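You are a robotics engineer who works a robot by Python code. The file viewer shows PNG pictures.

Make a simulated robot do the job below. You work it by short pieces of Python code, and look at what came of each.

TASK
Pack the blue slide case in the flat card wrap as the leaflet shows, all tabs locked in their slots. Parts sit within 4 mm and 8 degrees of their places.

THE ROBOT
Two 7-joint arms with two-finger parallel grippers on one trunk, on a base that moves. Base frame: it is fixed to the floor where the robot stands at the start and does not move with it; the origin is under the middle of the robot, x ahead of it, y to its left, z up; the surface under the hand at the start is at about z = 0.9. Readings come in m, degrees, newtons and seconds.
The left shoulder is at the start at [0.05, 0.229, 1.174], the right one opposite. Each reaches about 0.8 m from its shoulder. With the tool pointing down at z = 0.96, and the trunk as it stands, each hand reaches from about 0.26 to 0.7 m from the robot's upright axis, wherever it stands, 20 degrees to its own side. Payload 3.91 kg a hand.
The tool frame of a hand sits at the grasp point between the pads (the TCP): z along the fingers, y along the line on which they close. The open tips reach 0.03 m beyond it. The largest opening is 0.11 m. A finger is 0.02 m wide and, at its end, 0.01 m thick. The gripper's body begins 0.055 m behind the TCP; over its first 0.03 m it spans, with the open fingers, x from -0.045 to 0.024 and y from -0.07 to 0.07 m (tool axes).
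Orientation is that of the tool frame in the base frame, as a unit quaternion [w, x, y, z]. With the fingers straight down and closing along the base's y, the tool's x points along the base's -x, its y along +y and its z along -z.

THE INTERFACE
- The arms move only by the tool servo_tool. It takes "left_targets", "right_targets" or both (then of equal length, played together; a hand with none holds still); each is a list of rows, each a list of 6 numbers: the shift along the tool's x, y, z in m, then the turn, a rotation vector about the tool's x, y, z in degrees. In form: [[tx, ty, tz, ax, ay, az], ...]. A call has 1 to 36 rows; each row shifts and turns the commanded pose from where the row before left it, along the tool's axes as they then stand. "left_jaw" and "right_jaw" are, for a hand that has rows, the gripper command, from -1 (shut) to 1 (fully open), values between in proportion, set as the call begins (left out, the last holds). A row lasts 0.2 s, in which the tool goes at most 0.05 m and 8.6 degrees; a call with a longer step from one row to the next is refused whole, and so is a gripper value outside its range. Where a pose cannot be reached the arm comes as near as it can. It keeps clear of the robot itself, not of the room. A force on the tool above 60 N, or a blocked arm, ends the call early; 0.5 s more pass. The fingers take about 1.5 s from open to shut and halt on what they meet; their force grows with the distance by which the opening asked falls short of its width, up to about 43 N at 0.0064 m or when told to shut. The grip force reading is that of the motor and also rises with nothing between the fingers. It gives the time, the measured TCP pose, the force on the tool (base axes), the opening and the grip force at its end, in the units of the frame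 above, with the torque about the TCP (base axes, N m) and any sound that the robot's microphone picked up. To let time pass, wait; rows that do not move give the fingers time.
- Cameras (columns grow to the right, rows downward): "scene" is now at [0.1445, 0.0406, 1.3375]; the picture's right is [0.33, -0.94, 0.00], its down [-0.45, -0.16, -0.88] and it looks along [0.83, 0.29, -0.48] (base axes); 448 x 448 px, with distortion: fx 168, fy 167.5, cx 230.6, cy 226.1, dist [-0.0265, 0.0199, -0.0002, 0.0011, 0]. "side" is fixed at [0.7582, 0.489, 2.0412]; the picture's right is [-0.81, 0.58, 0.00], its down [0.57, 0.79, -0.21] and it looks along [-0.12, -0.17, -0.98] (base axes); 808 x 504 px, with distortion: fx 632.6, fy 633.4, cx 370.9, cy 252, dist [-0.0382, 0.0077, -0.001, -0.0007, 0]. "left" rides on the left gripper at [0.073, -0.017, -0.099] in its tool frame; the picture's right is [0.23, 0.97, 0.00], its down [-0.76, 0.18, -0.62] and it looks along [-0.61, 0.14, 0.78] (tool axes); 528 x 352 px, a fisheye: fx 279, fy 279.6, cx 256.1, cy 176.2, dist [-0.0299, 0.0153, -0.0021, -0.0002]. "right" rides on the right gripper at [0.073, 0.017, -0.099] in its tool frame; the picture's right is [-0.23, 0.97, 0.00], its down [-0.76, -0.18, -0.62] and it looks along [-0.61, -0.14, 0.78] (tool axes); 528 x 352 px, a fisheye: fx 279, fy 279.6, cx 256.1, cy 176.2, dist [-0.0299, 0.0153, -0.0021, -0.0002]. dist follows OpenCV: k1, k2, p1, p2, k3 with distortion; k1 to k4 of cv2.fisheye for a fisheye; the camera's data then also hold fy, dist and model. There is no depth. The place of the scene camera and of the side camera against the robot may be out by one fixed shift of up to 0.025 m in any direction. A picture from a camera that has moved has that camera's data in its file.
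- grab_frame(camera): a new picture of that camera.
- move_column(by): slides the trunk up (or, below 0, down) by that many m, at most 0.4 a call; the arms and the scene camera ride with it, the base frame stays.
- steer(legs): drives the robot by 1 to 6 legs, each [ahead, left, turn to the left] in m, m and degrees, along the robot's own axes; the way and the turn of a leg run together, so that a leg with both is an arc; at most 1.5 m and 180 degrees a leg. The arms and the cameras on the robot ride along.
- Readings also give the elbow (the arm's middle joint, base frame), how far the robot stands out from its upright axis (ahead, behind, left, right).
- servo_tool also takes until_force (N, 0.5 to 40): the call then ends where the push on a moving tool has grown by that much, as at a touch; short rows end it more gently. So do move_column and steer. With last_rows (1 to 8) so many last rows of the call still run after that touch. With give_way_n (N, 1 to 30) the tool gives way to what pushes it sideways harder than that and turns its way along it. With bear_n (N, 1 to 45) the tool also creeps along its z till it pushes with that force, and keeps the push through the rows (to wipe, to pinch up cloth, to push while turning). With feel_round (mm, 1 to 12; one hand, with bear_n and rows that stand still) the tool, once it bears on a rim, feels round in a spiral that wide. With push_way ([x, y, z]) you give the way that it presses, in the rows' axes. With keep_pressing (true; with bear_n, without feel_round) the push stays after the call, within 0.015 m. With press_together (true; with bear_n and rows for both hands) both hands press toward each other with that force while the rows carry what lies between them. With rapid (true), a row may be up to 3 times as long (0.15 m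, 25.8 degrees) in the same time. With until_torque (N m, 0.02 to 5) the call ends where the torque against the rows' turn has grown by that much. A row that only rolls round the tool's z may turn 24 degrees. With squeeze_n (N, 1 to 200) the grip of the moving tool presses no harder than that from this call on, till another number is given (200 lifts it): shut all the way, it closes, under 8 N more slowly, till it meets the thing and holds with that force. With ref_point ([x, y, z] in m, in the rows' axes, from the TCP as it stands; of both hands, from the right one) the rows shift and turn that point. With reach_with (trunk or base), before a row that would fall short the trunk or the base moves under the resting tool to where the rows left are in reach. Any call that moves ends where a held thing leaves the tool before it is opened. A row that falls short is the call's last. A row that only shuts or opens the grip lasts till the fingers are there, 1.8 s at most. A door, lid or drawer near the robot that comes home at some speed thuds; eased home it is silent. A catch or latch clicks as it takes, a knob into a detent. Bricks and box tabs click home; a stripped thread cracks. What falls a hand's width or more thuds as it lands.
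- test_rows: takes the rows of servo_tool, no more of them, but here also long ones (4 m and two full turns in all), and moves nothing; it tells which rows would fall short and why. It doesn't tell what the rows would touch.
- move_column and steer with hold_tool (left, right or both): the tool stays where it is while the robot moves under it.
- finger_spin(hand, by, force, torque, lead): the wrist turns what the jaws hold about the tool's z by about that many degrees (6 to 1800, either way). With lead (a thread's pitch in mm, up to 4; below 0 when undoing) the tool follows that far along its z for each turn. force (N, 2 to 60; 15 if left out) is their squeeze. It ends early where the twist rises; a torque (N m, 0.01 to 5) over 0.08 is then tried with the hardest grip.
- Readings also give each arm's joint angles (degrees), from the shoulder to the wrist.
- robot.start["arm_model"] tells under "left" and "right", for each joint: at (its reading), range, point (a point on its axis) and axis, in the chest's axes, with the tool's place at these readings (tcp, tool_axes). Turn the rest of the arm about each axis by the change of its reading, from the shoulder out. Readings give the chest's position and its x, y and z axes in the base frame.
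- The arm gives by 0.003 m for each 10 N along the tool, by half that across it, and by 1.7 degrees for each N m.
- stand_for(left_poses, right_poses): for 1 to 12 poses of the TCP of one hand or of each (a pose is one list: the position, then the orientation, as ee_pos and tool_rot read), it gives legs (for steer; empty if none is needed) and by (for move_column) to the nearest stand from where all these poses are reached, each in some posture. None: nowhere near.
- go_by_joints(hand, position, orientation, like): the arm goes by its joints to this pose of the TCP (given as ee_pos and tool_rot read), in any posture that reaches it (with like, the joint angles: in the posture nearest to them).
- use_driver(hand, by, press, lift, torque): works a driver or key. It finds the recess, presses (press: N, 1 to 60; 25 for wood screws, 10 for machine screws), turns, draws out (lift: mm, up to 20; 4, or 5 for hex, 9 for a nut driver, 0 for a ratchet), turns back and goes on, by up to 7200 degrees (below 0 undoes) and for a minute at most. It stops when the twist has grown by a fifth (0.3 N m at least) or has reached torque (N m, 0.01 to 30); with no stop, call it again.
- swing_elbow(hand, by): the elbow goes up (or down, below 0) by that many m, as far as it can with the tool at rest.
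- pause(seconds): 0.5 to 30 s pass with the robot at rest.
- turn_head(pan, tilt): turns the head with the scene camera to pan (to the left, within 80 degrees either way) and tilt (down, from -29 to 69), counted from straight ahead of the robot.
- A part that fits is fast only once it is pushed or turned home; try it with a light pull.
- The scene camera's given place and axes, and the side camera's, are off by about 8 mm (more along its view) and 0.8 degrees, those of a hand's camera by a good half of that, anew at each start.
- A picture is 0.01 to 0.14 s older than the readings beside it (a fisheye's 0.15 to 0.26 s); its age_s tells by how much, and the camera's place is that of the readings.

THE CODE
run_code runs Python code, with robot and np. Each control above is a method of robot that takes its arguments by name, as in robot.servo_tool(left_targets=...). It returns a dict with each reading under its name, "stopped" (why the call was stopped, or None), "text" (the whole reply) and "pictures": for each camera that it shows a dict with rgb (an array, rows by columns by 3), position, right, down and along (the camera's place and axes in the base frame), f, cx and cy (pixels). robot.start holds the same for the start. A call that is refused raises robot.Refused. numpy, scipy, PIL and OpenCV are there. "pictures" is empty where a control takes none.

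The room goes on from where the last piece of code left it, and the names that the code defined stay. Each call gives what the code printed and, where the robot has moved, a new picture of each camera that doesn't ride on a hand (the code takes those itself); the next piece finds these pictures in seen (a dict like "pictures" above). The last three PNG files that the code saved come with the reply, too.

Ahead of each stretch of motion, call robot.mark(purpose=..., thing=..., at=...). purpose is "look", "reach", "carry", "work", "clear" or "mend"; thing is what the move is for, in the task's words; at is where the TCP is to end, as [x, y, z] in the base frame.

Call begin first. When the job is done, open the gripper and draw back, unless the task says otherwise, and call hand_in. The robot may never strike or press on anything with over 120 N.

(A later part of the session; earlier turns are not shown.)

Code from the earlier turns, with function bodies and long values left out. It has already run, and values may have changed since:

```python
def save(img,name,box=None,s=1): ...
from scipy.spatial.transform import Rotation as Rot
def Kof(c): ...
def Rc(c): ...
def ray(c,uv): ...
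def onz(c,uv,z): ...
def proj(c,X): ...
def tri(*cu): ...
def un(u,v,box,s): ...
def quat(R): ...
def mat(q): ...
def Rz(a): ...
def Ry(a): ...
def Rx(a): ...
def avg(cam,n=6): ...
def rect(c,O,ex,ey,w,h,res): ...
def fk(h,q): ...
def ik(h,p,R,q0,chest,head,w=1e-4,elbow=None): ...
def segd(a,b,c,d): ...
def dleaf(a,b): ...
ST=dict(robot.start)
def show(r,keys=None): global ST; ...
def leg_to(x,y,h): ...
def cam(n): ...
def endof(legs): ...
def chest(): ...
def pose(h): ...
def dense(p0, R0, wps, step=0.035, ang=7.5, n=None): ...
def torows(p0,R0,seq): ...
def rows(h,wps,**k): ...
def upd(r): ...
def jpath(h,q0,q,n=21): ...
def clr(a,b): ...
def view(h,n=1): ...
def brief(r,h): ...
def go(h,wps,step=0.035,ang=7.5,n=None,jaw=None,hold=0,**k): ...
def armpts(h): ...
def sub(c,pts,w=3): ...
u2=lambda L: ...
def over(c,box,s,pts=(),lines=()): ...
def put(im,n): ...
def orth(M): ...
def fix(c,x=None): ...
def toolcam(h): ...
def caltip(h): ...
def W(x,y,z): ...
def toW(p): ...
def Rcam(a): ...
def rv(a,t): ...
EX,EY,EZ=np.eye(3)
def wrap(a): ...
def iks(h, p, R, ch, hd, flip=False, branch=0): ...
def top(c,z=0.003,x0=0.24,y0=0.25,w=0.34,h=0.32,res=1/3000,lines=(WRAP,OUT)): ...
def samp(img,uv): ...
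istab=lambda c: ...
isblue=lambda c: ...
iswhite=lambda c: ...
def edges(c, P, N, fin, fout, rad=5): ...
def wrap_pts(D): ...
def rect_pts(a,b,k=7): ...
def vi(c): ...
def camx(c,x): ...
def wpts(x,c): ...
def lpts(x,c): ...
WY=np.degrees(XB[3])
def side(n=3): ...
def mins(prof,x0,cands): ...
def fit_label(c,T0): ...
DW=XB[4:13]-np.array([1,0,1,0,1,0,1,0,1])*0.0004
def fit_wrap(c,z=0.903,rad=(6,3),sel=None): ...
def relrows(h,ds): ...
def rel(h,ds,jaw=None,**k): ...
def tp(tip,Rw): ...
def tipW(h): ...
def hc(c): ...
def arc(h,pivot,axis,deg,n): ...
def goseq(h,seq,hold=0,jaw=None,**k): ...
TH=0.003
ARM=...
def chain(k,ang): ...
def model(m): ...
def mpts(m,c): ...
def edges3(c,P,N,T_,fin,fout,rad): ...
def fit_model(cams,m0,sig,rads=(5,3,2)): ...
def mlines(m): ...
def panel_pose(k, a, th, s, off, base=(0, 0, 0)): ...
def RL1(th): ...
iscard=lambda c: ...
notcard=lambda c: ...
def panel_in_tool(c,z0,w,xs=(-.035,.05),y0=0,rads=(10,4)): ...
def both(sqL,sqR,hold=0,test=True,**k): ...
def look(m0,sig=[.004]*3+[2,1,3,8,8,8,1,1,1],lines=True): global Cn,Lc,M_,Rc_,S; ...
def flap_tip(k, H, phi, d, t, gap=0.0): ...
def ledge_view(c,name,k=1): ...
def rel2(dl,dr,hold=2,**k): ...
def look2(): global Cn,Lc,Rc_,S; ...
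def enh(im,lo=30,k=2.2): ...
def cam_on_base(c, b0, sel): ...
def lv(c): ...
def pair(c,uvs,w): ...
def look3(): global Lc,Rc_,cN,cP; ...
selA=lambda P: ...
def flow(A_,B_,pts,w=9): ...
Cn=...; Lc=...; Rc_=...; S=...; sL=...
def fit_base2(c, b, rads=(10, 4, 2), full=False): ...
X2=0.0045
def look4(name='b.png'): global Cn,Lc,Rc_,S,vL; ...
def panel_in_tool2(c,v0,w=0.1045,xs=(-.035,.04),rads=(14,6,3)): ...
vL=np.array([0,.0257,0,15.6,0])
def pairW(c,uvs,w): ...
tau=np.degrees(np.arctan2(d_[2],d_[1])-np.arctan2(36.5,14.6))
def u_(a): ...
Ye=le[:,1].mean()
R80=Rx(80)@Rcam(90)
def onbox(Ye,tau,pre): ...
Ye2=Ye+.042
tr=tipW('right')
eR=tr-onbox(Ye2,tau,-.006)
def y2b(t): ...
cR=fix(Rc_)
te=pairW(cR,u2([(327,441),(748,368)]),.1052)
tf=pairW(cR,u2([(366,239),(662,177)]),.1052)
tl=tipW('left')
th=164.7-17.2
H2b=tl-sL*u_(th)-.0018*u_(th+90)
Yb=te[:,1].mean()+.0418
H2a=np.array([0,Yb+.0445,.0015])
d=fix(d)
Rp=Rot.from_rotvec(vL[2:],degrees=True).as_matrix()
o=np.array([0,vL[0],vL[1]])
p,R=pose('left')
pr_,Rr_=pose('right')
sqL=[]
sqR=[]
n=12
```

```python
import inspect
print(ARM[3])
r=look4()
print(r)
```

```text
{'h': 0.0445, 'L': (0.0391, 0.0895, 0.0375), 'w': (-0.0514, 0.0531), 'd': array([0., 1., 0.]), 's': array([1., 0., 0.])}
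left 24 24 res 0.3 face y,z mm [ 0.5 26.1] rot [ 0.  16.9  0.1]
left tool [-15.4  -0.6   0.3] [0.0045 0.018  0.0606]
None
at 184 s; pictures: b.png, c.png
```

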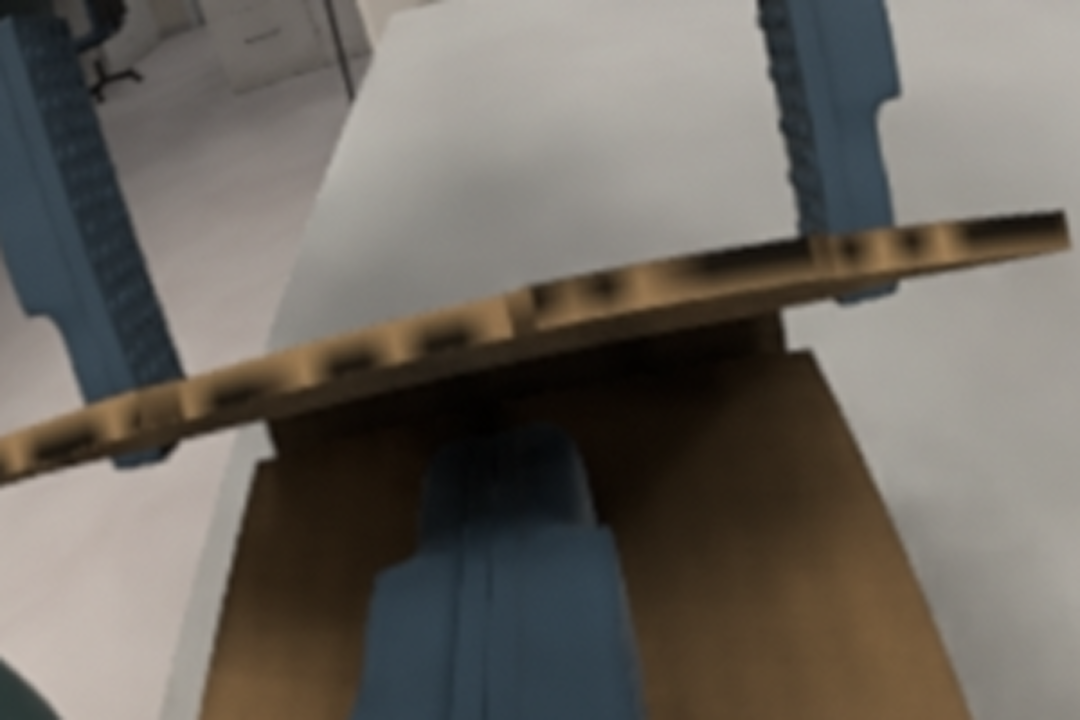

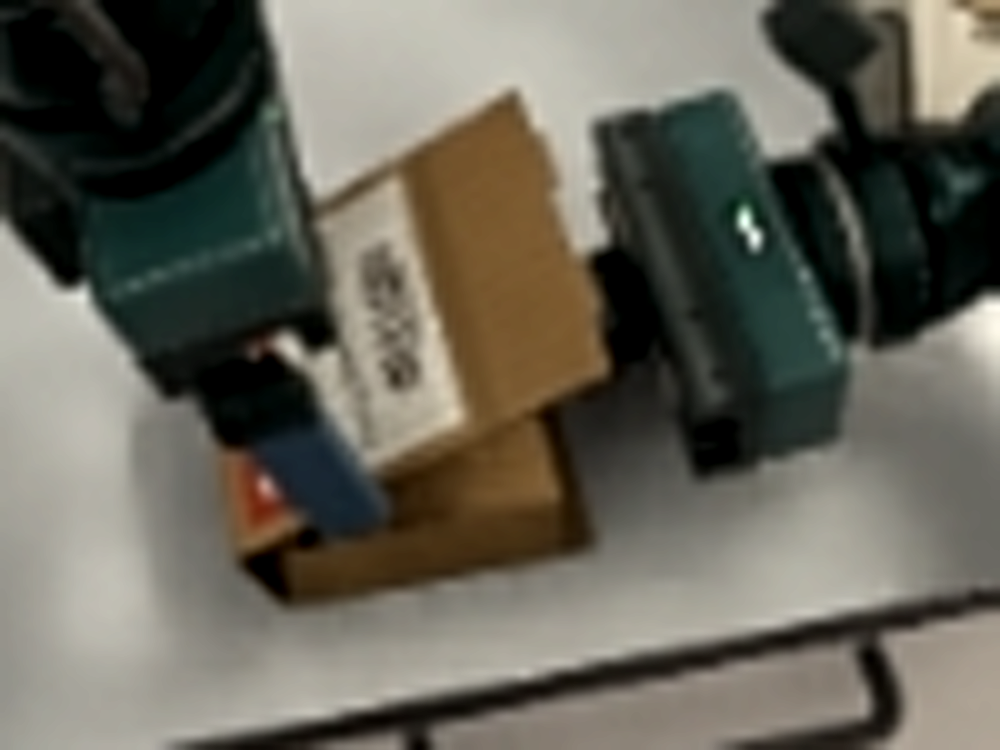

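```python
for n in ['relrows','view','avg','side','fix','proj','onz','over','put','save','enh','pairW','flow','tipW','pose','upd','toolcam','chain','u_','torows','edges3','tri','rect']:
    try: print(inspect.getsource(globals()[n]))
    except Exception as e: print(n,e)
print(TH,DW,ARM)
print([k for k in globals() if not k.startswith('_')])
save(Lc['rgb'],'a.png',(0,0,528,352),2)
save(S['rgb'],'b.png',(0,0,808,504),1.4)
save(Cn['rgb'],'c.png',(0,0,448,448),2.2)
```

```text
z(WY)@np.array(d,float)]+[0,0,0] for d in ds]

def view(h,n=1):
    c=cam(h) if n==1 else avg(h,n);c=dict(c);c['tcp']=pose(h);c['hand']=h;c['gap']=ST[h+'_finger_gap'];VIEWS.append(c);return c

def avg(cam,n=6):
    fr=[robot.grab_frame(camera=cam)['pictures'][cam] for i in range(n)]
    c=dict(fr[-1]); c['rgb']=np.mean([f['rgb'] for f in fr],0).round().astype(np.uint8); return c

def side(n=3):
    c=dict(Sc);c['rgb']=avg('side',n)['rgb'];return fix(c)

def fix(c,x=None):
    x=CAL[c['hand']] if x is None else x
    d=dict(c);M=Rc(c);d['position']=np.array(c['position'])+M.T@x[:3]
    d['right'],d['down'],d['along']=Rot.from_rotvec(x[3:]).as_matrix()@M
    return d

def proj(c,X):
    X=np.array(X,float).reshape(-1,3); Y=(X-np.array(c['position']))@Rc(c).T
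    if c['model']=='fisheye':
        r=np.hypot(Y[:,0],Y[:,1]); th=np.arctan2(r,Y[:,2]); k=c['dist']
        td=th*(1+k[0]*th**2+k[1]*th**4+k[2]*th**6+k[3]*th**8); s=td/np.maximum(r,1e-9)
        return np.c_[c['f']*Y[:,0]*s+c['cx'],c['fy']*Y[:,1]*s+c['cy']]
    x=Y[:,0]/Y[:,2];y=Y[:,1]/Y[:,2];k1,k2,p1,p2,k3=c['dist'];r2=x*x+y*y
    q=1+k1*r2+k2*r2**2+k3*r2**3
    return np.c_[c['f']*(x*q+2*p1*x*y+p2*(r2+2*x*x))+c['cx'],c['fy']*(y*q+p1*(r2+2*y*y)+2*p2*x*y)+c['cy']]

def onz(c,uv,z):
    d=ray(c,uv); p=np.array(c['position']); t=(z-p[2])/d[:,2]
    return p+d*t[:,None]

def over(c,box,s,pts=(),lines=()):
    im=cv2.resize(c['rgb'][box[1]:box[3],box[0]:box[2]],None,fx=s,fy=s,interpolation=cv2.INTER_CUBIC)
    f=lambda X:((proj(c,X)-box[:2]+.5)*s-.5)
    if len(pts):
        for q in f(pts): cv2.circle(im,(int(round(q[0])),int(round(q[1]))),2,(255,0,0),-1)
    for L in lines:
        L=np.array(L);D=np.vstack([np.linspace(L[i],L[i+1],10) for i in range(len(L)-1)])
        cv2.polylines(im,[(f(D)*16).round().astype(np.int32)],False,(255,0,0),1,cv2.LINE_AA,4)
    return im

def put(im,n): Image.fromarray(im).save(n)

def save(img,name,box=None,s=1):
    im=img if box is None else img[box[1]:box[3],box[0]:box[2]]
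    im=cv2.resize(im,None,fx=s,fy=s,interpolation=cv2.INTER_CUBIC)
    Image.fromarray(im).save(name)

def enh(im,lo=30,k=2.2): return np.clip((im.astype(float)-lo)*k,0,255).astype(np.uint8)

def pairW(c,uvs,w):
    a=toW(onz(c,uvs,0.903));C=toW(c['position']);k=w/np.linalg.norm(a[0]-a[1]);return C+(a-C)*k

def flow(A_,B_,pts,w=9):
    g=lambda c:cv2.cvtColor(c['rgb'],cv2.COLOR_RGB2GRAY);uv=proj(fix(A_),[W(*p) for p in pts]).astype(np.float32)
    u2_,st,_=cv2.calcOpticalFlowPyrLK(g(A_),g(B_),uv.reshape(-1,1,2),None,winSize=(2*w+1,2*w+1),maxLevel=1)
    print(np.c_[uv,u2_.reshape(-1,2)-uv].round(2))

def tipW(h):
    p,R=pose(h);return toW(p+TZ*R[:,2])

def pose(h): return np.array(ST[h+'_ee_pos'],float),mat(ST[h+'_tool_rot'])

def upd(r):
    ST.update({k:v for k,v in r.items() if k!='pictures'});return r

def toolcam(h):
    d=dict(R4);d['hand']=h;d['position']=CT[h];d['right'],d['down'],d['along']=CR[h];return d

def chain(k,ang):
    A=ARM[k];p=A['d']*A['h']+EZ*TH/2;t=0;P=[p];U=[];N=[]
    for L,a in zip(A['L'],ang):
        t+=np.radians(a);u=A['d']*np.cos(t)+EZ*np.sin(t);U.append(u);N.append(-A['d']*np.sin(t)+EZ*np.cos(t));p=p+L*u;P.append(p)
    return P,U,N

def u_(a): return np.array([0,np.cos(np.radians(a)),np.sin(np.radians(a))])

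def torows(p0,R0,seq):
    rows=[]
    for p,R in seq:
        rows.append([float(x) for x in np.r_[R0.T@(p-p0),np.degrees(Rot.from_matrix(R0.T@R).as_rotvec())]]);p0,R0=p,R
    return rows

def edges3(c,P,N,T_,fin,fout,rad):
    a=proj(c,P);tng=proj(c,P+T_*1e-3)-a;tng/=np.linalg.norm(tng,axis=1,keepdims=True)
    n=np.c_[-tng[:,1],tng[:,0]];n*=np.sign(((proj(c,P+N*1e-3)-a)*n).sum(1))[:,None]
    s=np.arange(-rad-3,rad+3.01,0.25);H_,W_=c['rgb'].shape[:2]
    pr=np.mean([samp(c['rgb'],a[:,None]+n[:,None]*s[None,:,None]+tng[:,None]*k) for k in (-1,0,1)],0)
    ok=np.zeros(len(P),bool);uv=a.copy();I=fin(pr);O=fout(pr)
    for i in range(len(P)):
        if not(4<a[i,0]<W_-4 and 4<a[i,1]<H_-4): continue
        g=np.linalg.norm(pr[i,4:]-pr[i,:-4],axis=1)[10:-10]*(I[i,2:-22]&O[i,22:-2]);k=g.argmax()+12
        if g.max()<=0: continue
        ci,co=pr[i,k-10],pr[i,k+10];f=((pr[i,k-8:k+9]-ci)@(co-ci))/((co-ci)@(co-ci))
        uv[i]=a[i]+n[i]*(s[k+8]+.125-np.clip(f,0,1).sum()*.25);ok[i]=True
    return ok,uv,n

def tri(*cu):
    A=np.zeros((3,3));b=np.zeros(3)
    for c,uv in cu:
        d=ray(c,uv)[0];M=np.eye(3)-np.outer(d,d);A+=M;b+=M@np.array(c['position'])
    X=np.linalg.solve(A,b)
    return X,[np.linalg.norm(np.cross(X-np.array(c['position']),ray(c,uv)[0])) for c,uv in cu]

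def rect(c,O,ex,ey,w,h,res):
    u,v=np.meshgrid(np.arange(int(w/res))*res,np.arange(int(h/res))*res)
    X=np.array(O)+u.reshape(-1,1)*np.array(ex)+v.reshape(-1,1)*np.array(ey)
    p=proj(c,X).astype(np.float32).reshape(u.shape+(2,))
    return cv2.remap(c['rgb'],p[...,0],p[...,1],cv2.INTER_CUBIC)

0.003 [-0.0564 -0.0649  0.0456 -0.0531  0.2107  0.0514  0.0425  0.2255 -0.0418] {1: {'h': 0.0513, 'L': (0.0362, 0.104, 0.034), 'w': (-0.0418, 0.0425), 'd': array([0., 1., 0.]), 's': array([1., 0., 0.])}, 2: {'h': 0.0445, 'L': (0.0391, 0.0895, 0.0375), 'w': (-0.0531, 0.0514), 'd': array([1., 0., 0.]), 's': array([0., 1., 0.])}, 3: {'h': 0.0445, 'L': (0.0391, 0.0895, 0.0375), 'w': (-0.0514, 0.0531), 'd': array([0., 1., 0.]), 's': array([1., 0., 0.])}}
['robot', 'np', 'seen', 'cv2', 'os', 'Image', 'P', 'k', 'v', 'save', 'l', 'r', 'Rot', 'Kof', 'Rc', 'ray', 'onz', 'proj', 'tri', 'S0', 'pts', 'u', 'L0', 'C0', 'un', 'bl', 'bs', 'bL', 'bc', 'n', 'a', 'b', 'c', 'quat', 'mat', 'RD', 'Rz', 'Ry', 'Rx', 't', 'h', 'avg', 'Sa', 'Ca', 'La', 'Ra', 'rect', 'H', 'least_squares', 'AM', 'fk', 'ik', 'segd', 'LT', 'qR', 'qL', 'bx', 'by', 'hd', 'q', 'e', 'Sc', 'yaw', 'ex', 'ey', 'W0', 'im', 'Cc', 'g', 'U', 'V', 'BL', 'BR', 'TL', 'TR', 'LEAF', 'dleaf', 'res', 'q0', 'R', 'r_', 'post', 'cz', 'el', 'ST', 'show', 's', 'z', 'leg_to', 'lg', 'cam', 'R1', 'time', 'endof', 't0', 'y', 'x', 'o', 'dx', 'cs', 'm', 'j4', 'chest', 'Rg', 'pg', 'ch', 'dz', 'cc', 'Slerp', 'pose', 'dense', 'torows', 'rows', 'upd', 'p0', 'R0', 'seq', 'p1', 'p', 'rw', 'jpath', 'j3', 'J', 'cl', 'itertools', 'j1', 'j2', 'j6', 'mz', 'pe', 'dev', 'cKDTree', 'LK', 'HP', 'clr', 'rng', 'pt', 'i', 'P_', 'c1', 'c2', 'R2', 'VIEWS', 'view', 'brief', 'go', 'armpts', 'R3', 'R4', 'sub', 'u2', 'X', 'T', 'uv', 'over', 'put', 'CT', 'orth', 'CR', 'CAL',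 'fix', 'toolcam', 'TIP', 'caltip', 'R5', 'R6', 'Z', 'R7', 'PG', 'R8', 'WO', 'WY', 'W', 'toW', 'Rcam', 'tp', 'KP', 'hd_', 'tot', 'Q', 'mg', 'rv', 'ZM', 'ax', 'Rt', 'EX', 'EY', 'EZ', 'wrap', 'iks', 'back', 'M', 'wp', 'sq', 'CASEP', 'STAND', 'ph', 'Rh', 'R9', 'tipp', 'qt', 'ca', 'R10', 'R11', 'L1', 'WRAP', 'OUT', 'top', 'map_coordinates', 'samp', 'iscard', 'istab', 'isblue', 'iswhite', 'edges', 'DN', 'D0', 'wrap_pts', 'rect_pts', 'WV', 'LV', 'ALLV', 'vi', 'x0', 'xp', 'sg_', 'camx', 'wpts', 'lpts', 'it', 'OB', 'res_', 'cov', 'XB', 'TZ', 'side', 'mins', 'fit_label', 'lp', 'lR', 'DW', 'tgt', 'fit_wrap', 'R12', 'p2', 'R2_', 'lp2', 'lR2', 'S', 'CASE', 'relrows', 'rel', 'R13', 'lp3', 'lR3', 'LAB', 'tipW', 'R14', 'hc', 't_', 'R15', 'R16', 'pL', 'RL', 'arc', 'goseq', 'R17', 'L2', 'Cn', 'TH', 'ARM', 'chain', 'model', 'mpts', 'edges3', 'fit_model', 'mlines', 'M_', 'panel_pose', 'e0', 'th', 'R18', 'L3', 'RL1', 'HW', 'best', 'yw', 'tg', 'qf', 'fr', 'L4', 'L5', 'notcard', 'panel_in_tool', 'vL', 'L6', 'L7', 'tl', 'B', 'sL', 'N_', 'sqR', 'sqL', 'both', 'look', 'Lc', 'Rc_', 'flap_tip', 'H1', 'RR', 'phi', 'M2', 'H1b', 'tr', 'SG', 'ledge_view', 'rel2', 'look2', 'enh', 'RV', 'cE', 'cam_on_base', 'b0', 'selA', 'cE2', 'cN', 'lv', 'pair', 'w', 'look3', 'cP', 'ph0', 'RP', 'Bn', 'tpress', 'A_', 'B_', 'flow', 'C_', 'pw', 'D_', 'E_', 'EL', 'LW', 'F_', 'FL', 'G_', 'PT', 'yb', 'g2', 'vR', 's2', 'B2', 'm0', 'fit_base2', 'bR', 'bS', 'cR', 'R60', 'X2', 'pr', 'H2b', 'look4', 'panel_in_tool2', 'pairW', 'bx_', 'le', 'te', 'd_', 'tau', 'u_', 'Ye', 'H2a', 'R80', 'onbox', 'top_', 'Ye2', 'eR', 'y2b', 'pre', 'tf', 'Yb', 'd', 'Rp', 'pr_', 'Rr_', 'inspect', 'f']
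at 184 s; pictures: a.png, b.png, c.png
```

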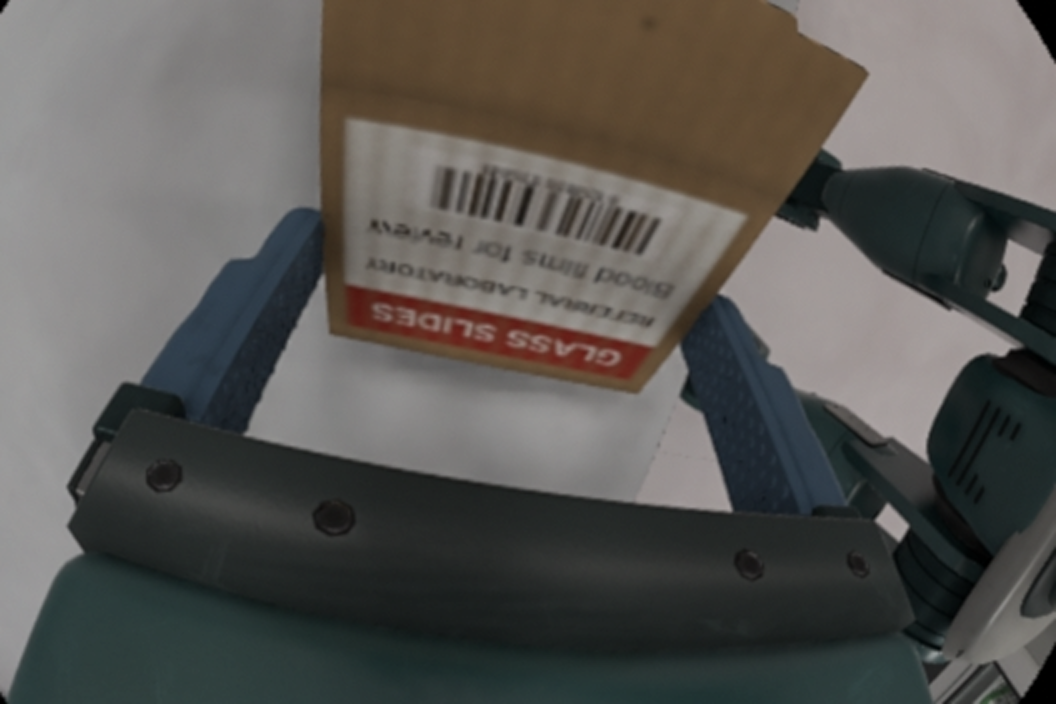

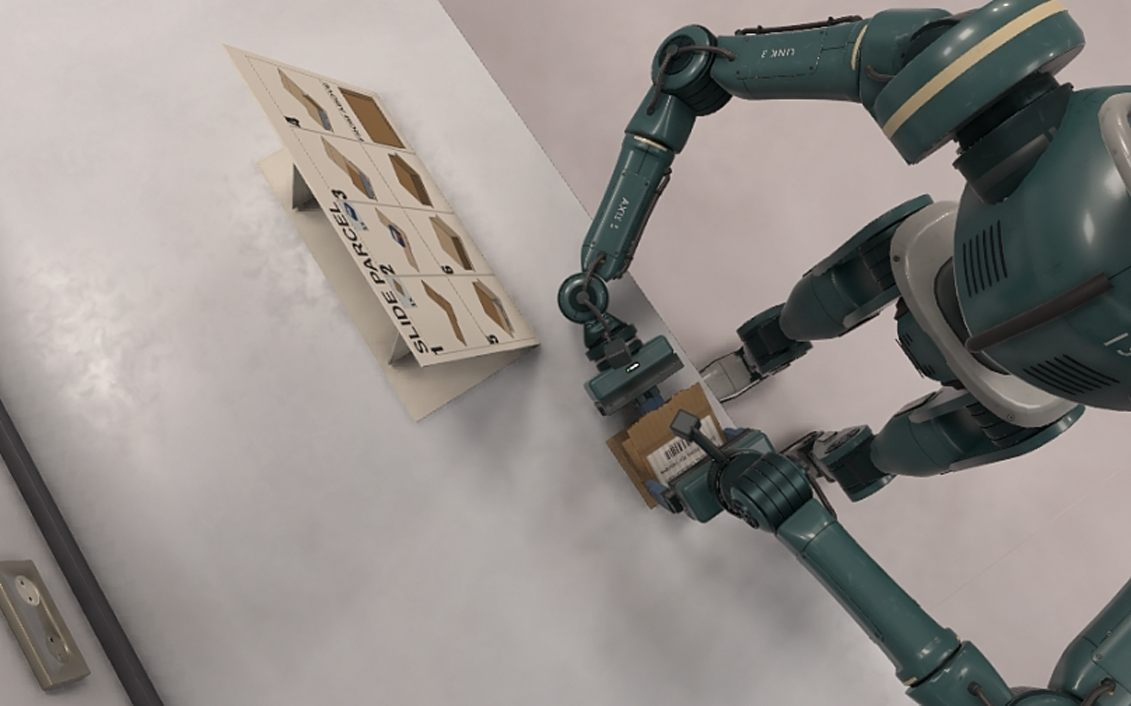

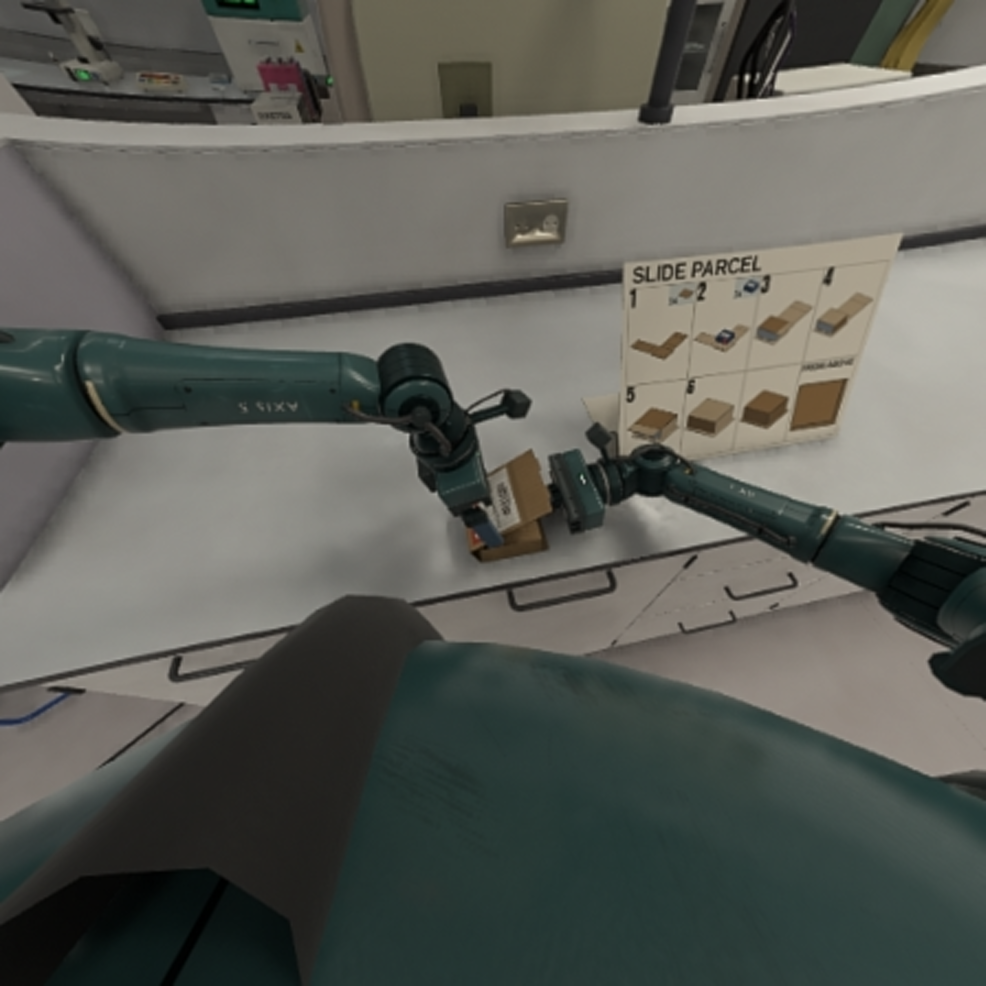

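```python
def Lpose(yb,a,th,tt=None,s=0.0413,dz=0,dy=0):
    tt=th if tt is None else tt
    p=np.array([X2,yb+0.0445+dy,0.0015+dz])+0.0391*u_(a)+s*u_(th)+0.0022*u_(tt+90)
    return tp(p,RL1(tt))
yb=-0.004
pR,RR_=pose('right')
n=6
sqL=[Lpose(yb,70.5,147.5,164.6,dz=0.0),Lpose(yb,71,147,163,dz=-0.002)]+[Lpose(yb,71+18*f,147-5*f,163-21*f,dz=-0.002-0.001*min(1,2*f)) for f in np.linspace(0,1,n+1)[1:]]
sqR=[(pR-EZ*0.004,RR_)]+[(pR-EZ*0.008,RR_)]*(n+1)
print(ST['right_ft_force'],ST['left_ft_force'],ST['left_torque'])
robot.mark(purpose='mend',thing='card wrap, FOLD LAST arm',at=[float(x) for x in sqL[-1][0]])
r=both(sqL,sqR,hold=3)
look4()
bS=fit_base2(S,(0.0024,-0.004,90.1));bC=fit_base2(fix(Rc_),(0.0024,-0.004,90.1))
```

```text
[-0.3, 0.4, 11.8] [1.0, 3.0, -6.1] [-0.01, -0.04, 0.02]
left pos [0.5274, 0.5527, 0.992] F [0.6, 5.4, 5.4] T [0.35, 0.11, -0.06] gap 0.1021 42.3 q [75.9, 28.5, -98.6, 102.8, -95.3, 41.7, -17.2] el [0.4657, 0.9514, 1.2098] chest [0.1187, 0.615, 1.2799] stop None
  >> left joints allow a turn about the tool's z of: [150.0, -190.0]
  >> right joints allow a turn about the tool's z of: [330.0, -80.0]
right pos [0.5262, 0.4968, 0.952] F [-1.1, -1.7, 23.6] T [0.68, 0.02, 0.05] gap 0.0 0.3 q [27.0, 41.9, -53.3, 84.2, -40.5, 57.5, -104.5] el [0.2655, 0.1807, 1.067] chest [0.1187, 0.615, 1.2799] stop None
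  >> left joints allow a turn about the tool's z of: [150.0, -190.0]
  >> right joints allow a turn about the tool's z of: [330.0, -80.0]
tips [0.0046 0.0084 0.0682] [0.0054 0.0005 0.0481]
left 24 24 res 0.55 face y,z mm [ 0.2 25.1] rot [0.  6.2 0.3]
left tool [-37.5  -0.2   0.1] [0.0046 0.0084 0.0682]
base 12 12 0 0.1 [ 2.4 -4.1] 90.2
base 0 3 0 0.52 [ 4.  -4.2] 87.44
at 187 s; pictures: scene, side, b.png, c.png
```

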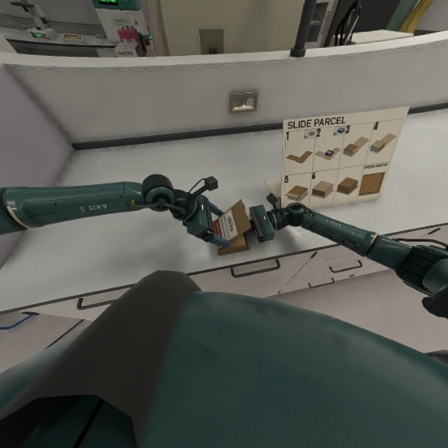

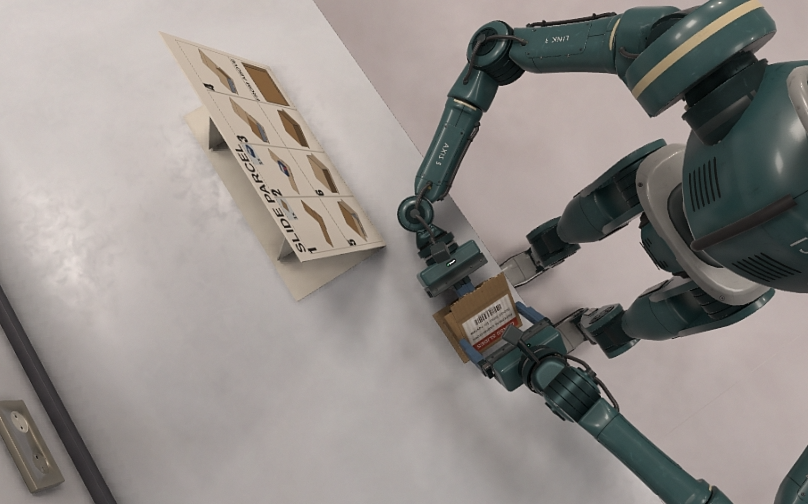

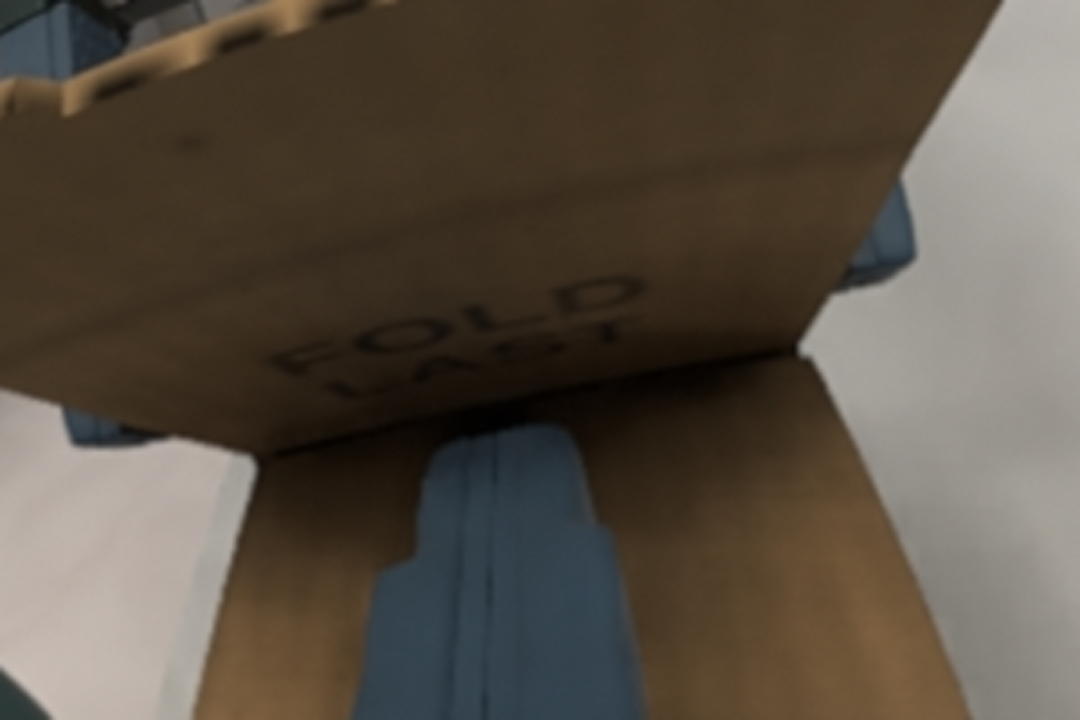

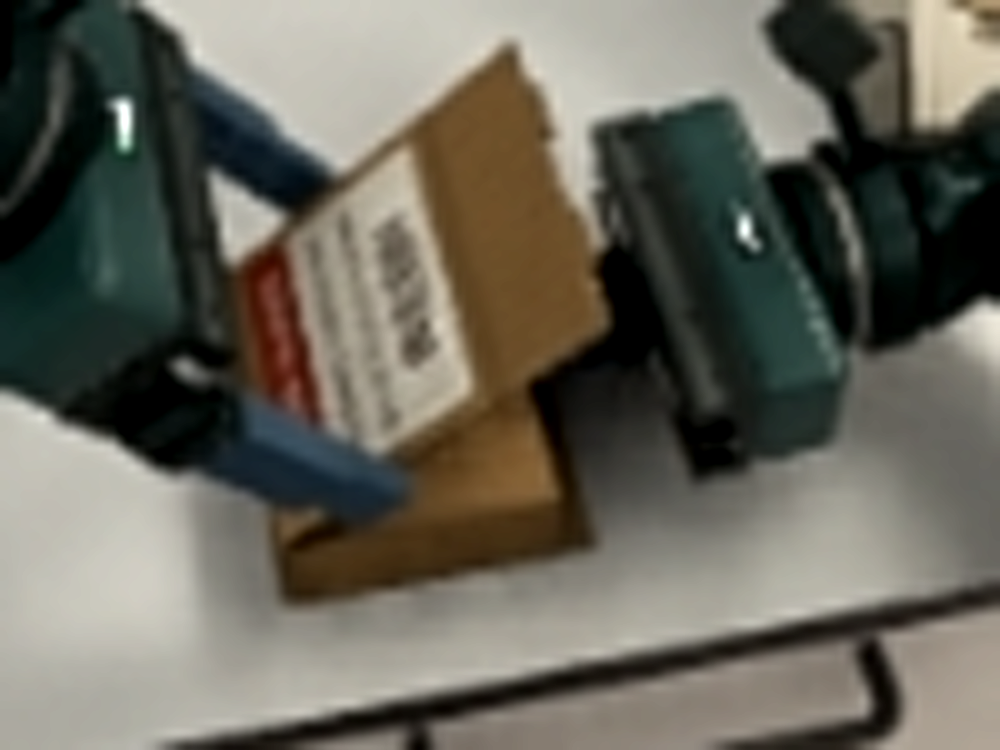

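```python
H2b=np.array([X2,0.0422,0.0406])
sq=arc('left',H2b,(1,0,0),14,3)
robot.mark(purpose='work',thing='card wrap, FOLD LAST arm',at=[float(x) for x in sq[-1][0]])
r=goseq('left',sq,hold=3)
print(r['right_ft_force'],r['right_torque'])
look4()
bS=fit_base2(S,(0.0024,-0.004,90.1))
```

```text
left pos [0.5269, 0.5406, 0.9862] F [0.2, 5.5, 5.6] T [0.42, 0.11, 0.0] gap 0.1021 43.3 q [82.0, 18.8, -102.7, 98.2, -96.7, 53.1, -8.6] el [0.4848, 0.9011, 1.2347] chest [0.119, 0.6145, 1.2809] stop None
  >> left joints allow a turn about the tool's z of: [160.0, -180.0]
tip [0.0046 0.0027 0.0587]
[-0.7, -0.7, 23.6] [0.67, -0.01, 0.04]
left 24 24 res 0.65 face y,z mm [ 0.2 24.9] rot [0.  5.5 0.5]
left tool [-23.3  -0.3   0. ] [0.0046 0.0027 0.0587]
base 10 12 0 1.73 [ -3.1 -14.3] 100.36
at 188 s; pictures: scene, side, b.png, c.png
```

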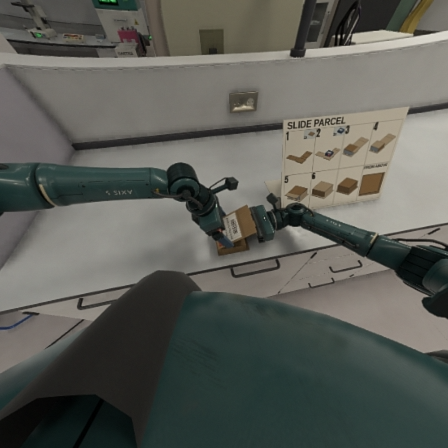

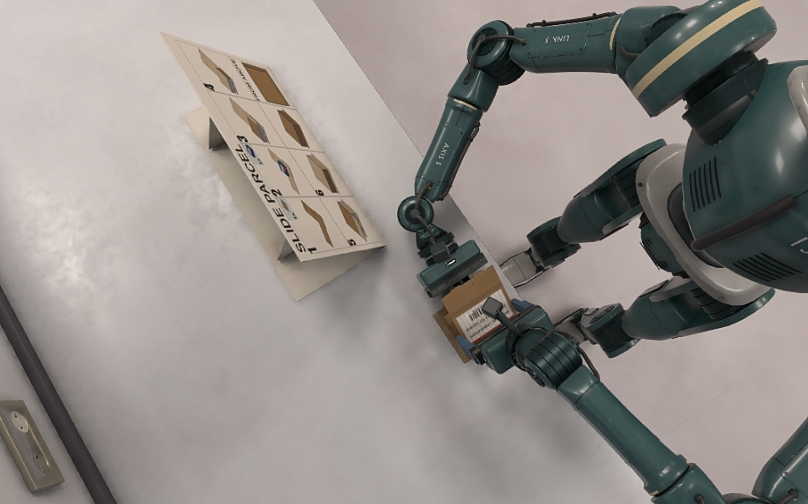

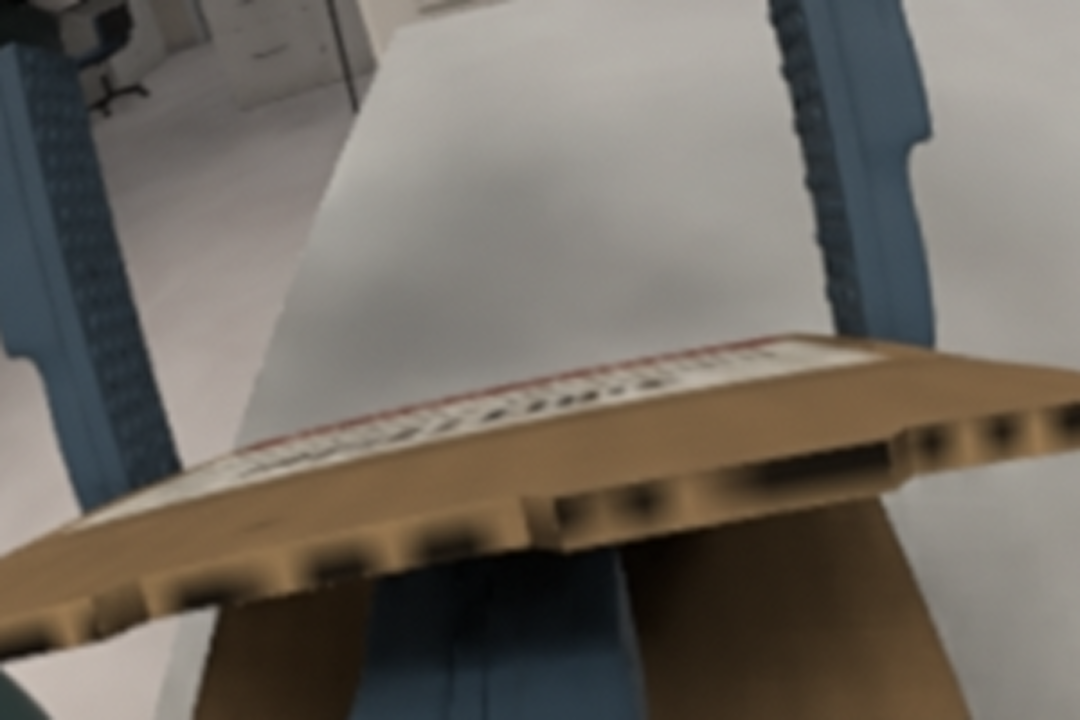

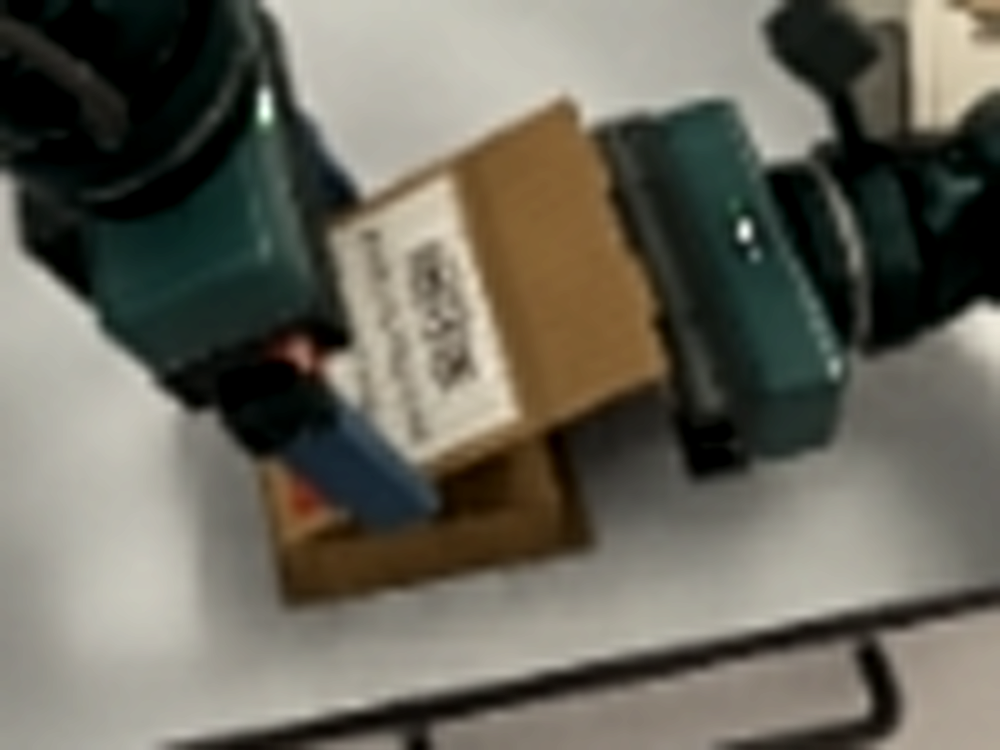

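```python
pR,RR_=pose('right');eY=Rz(WY)@EY
a_=arc('left',H2b,(1,0,0),15,5)
sqL=[pose('left')]*2+[a_[0],a_[2],a_[4]]
sqR=[(pR+EZ*0.007,RR_),(pR+EZ*0.016,RR_)]+[(pR+EZ*0.016-eY*d,RR_) for d in (0.02,0.042,0.058)]
print([round(clr(p-EZ*0.013,R),3) for p,R in sqR])
robot.mark(purpose='work',thing='card wrap, FOLD LAST arm',at=[float(x) for x in sqL[-1][0]])
r=both(sqL,sqR,hold=3)
look4()
save(S['rgb'],'a.png',(400,250,560,390),6)
```

```text
[np.float64(0.122), np.float64(0.122), np.float64(0.102), np.float64(0.08), np.float64(0.065)]
left pos [0.5281, 0.5258, 0.9785] F [-1.3, 2.0, 5.0] T [-0.02, -0.14, -0.01] gap 0.1021 43.1 q [85.2, 7.8, -105.3, 90.3, -94.5, 64.9, -5.1] el [0.4935, 0.8408, 1.2476] chest [0.1204, 0.6133, 1.2795] stop None
  >> left joints allow a turn about the tool's z of: [160.0, -180.0]
  >> right joints allow a turn about the tool's z of: [320.0, -80.0]
right pos [0.5219, 0.4361, 0.9575] F [0.2, -0.7, -2.2] T [-0.04, 0.0, 0.01] gap 0.0 0.0 q [25.9, 48.9, -50.5, 84.4, -38.6, 62.7, -104.7] el [0.2458, 0.1535, 1.094] chest [0.1204, 0.6133, 1.2795] stop None
  >> left joints allow a turn about the tool's z of: [160.0, -180.0]
  >> right joints allow a turn about the tool's z of: [320.0, -80.0]
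tips [ 0.0063 -0.0049  0.0489] [ 0.0036 -0.0605  0.0523]
left 24 24 res 0.38 face y,z mm [ 0.3 25. ] rot [0.  4.8 0.2]
left tool [-9.2 -0.3  0. ] [ 0.0063 -0.0049  0.0489]
at 190 s; pictures: scene, side, b.png, c.png, a.png
```

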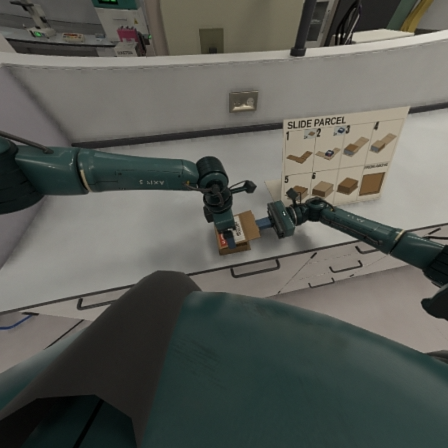

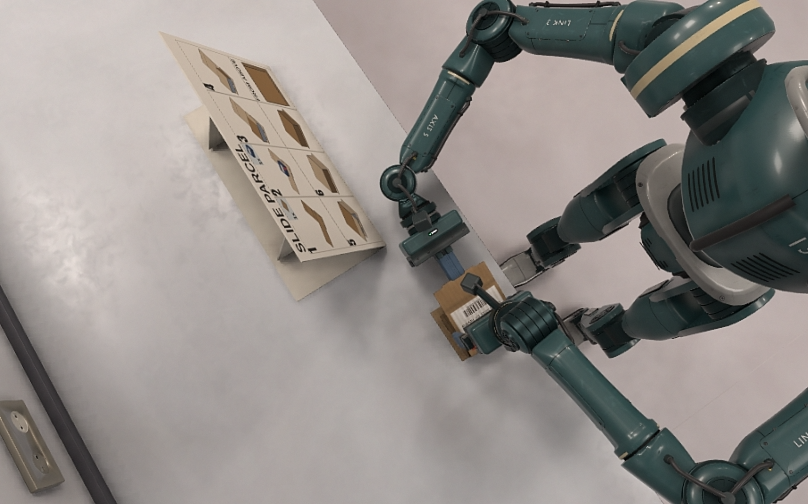

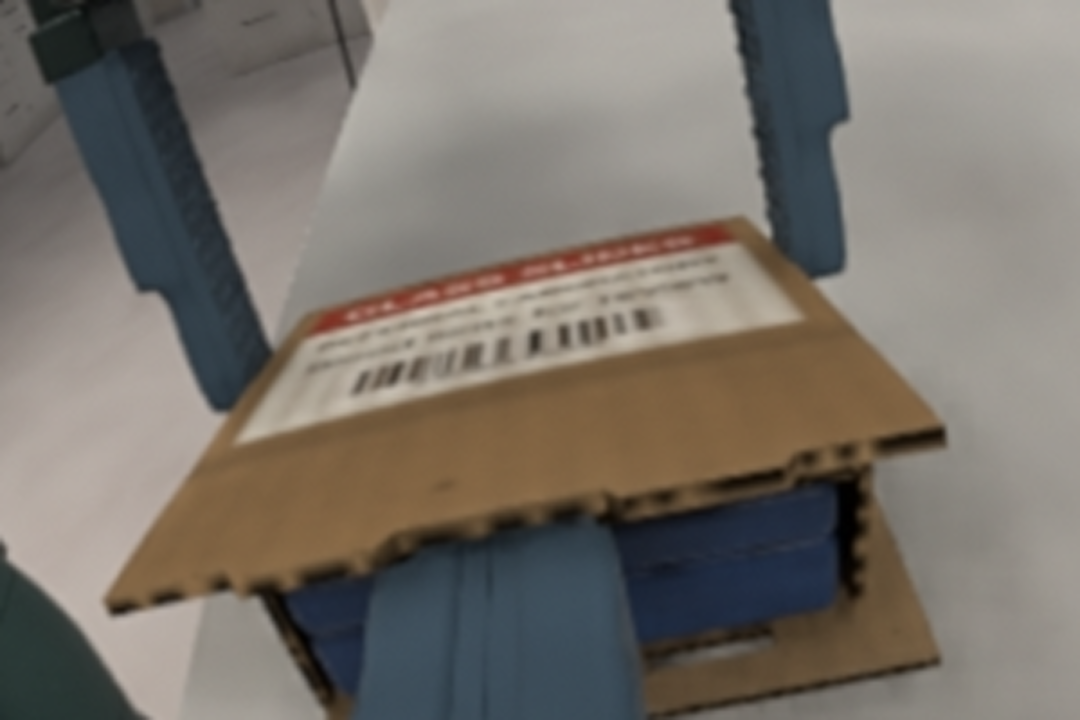

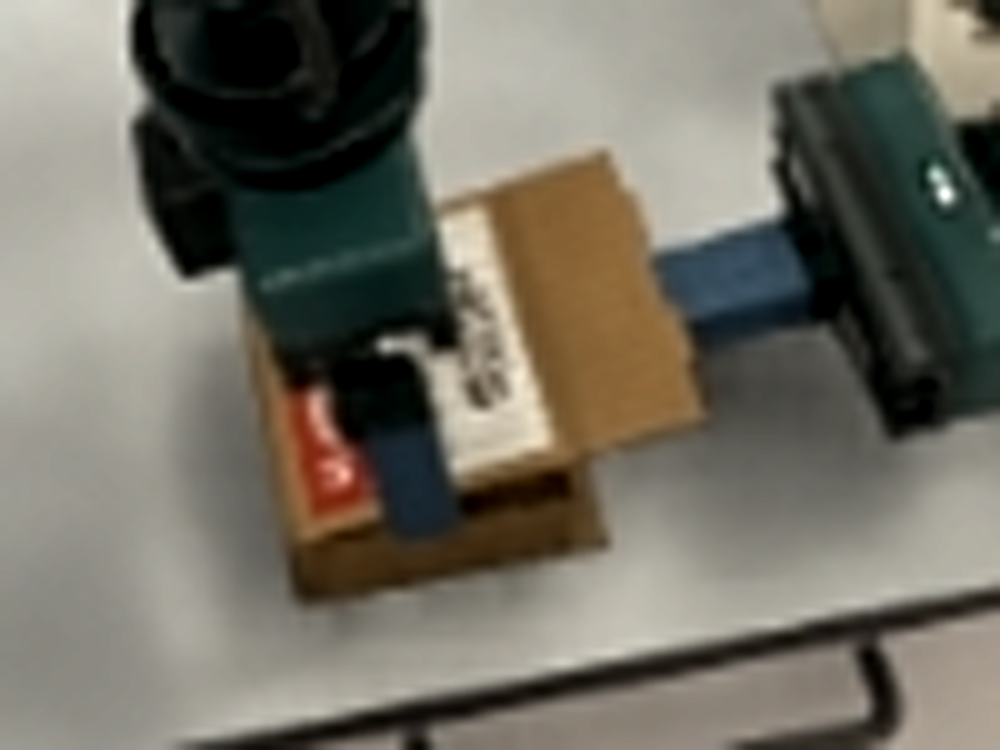

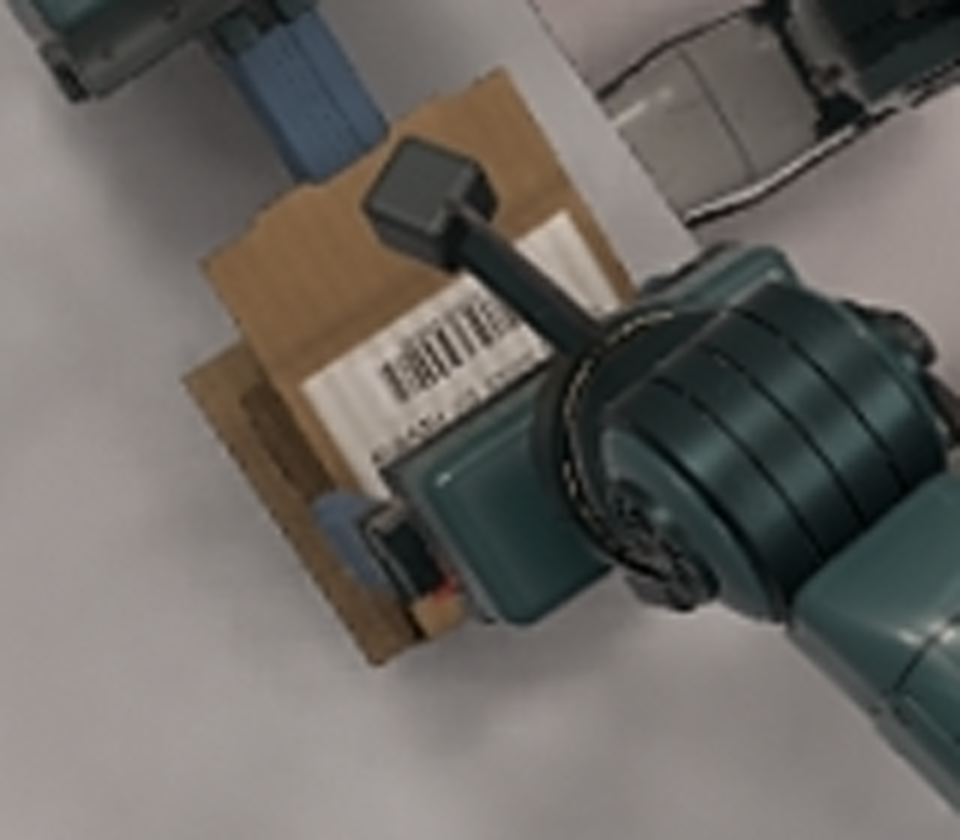

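```python
c=fix(Rc_)
U_=lambda x,y:((x+.5)/3.6-.5+110,(y+.5)/3.6-.5)
print('ledge corner',toW(onz(c,[U_(940,659)],0.903)), 'ledge edge',toW(onz(c,[U_(650,716)],0.903)))
print('flap end',pairW(c,[U_(107,600),U_(944,426)],0.1045))
print('hinge 2b',pairW(c,[U_(312,311),U_(742,214)],0.1045))
print('hinge 2c',pairW(c,[U_(196,474),U_(853,326)],0.1045))
V_=lambda x,y:((x+.5)/6-.5+400,(y+.5)/6-.5+250)
print('side ledge corners',toW(onz(S,[V_(180,378),V_(374,667)],0.902)))
print('side flap',toW(onz(S,[V_(199,262),V_(504,66)],0.970)))
bC=fit_base2(c,(0.0035,-0.008,90.1),rads=(6,3,2),full=True)
put(enh(over(c,(110,60,410,260),3.6),15,1.8),'a.png')
```

```text
ledge corner [[ 0.0672 -0.0691  0.003 ]] ledge edge [[ 0.0138 -0.0692  0.003 ]]
flap end [[-0.0485 -0.0879  0.0723]
 [ 0.056  -0.0877  0.0723]]
hinge 2b [[-0.048   0.0383  0.0391]
 [ 0.0565  0.0389  0.0391]]
hinge 2c [[-0.0482 -0.0508  0.0619]
 [ 0.0563 -0.0493  0.0619]]
side ledge corners [[ 0.0683 -0.0657  0.002 ]
 [ 0.068   0.036   0.002 ]]
side flap [[ 0.0554 -0.0871  0.07  ]
 [-0.0493 -0.0863  0.07  ]]
base 14 6 4 0.29 [  3.  -12.9] 89.95
at 190 s; pictures: a.png
```

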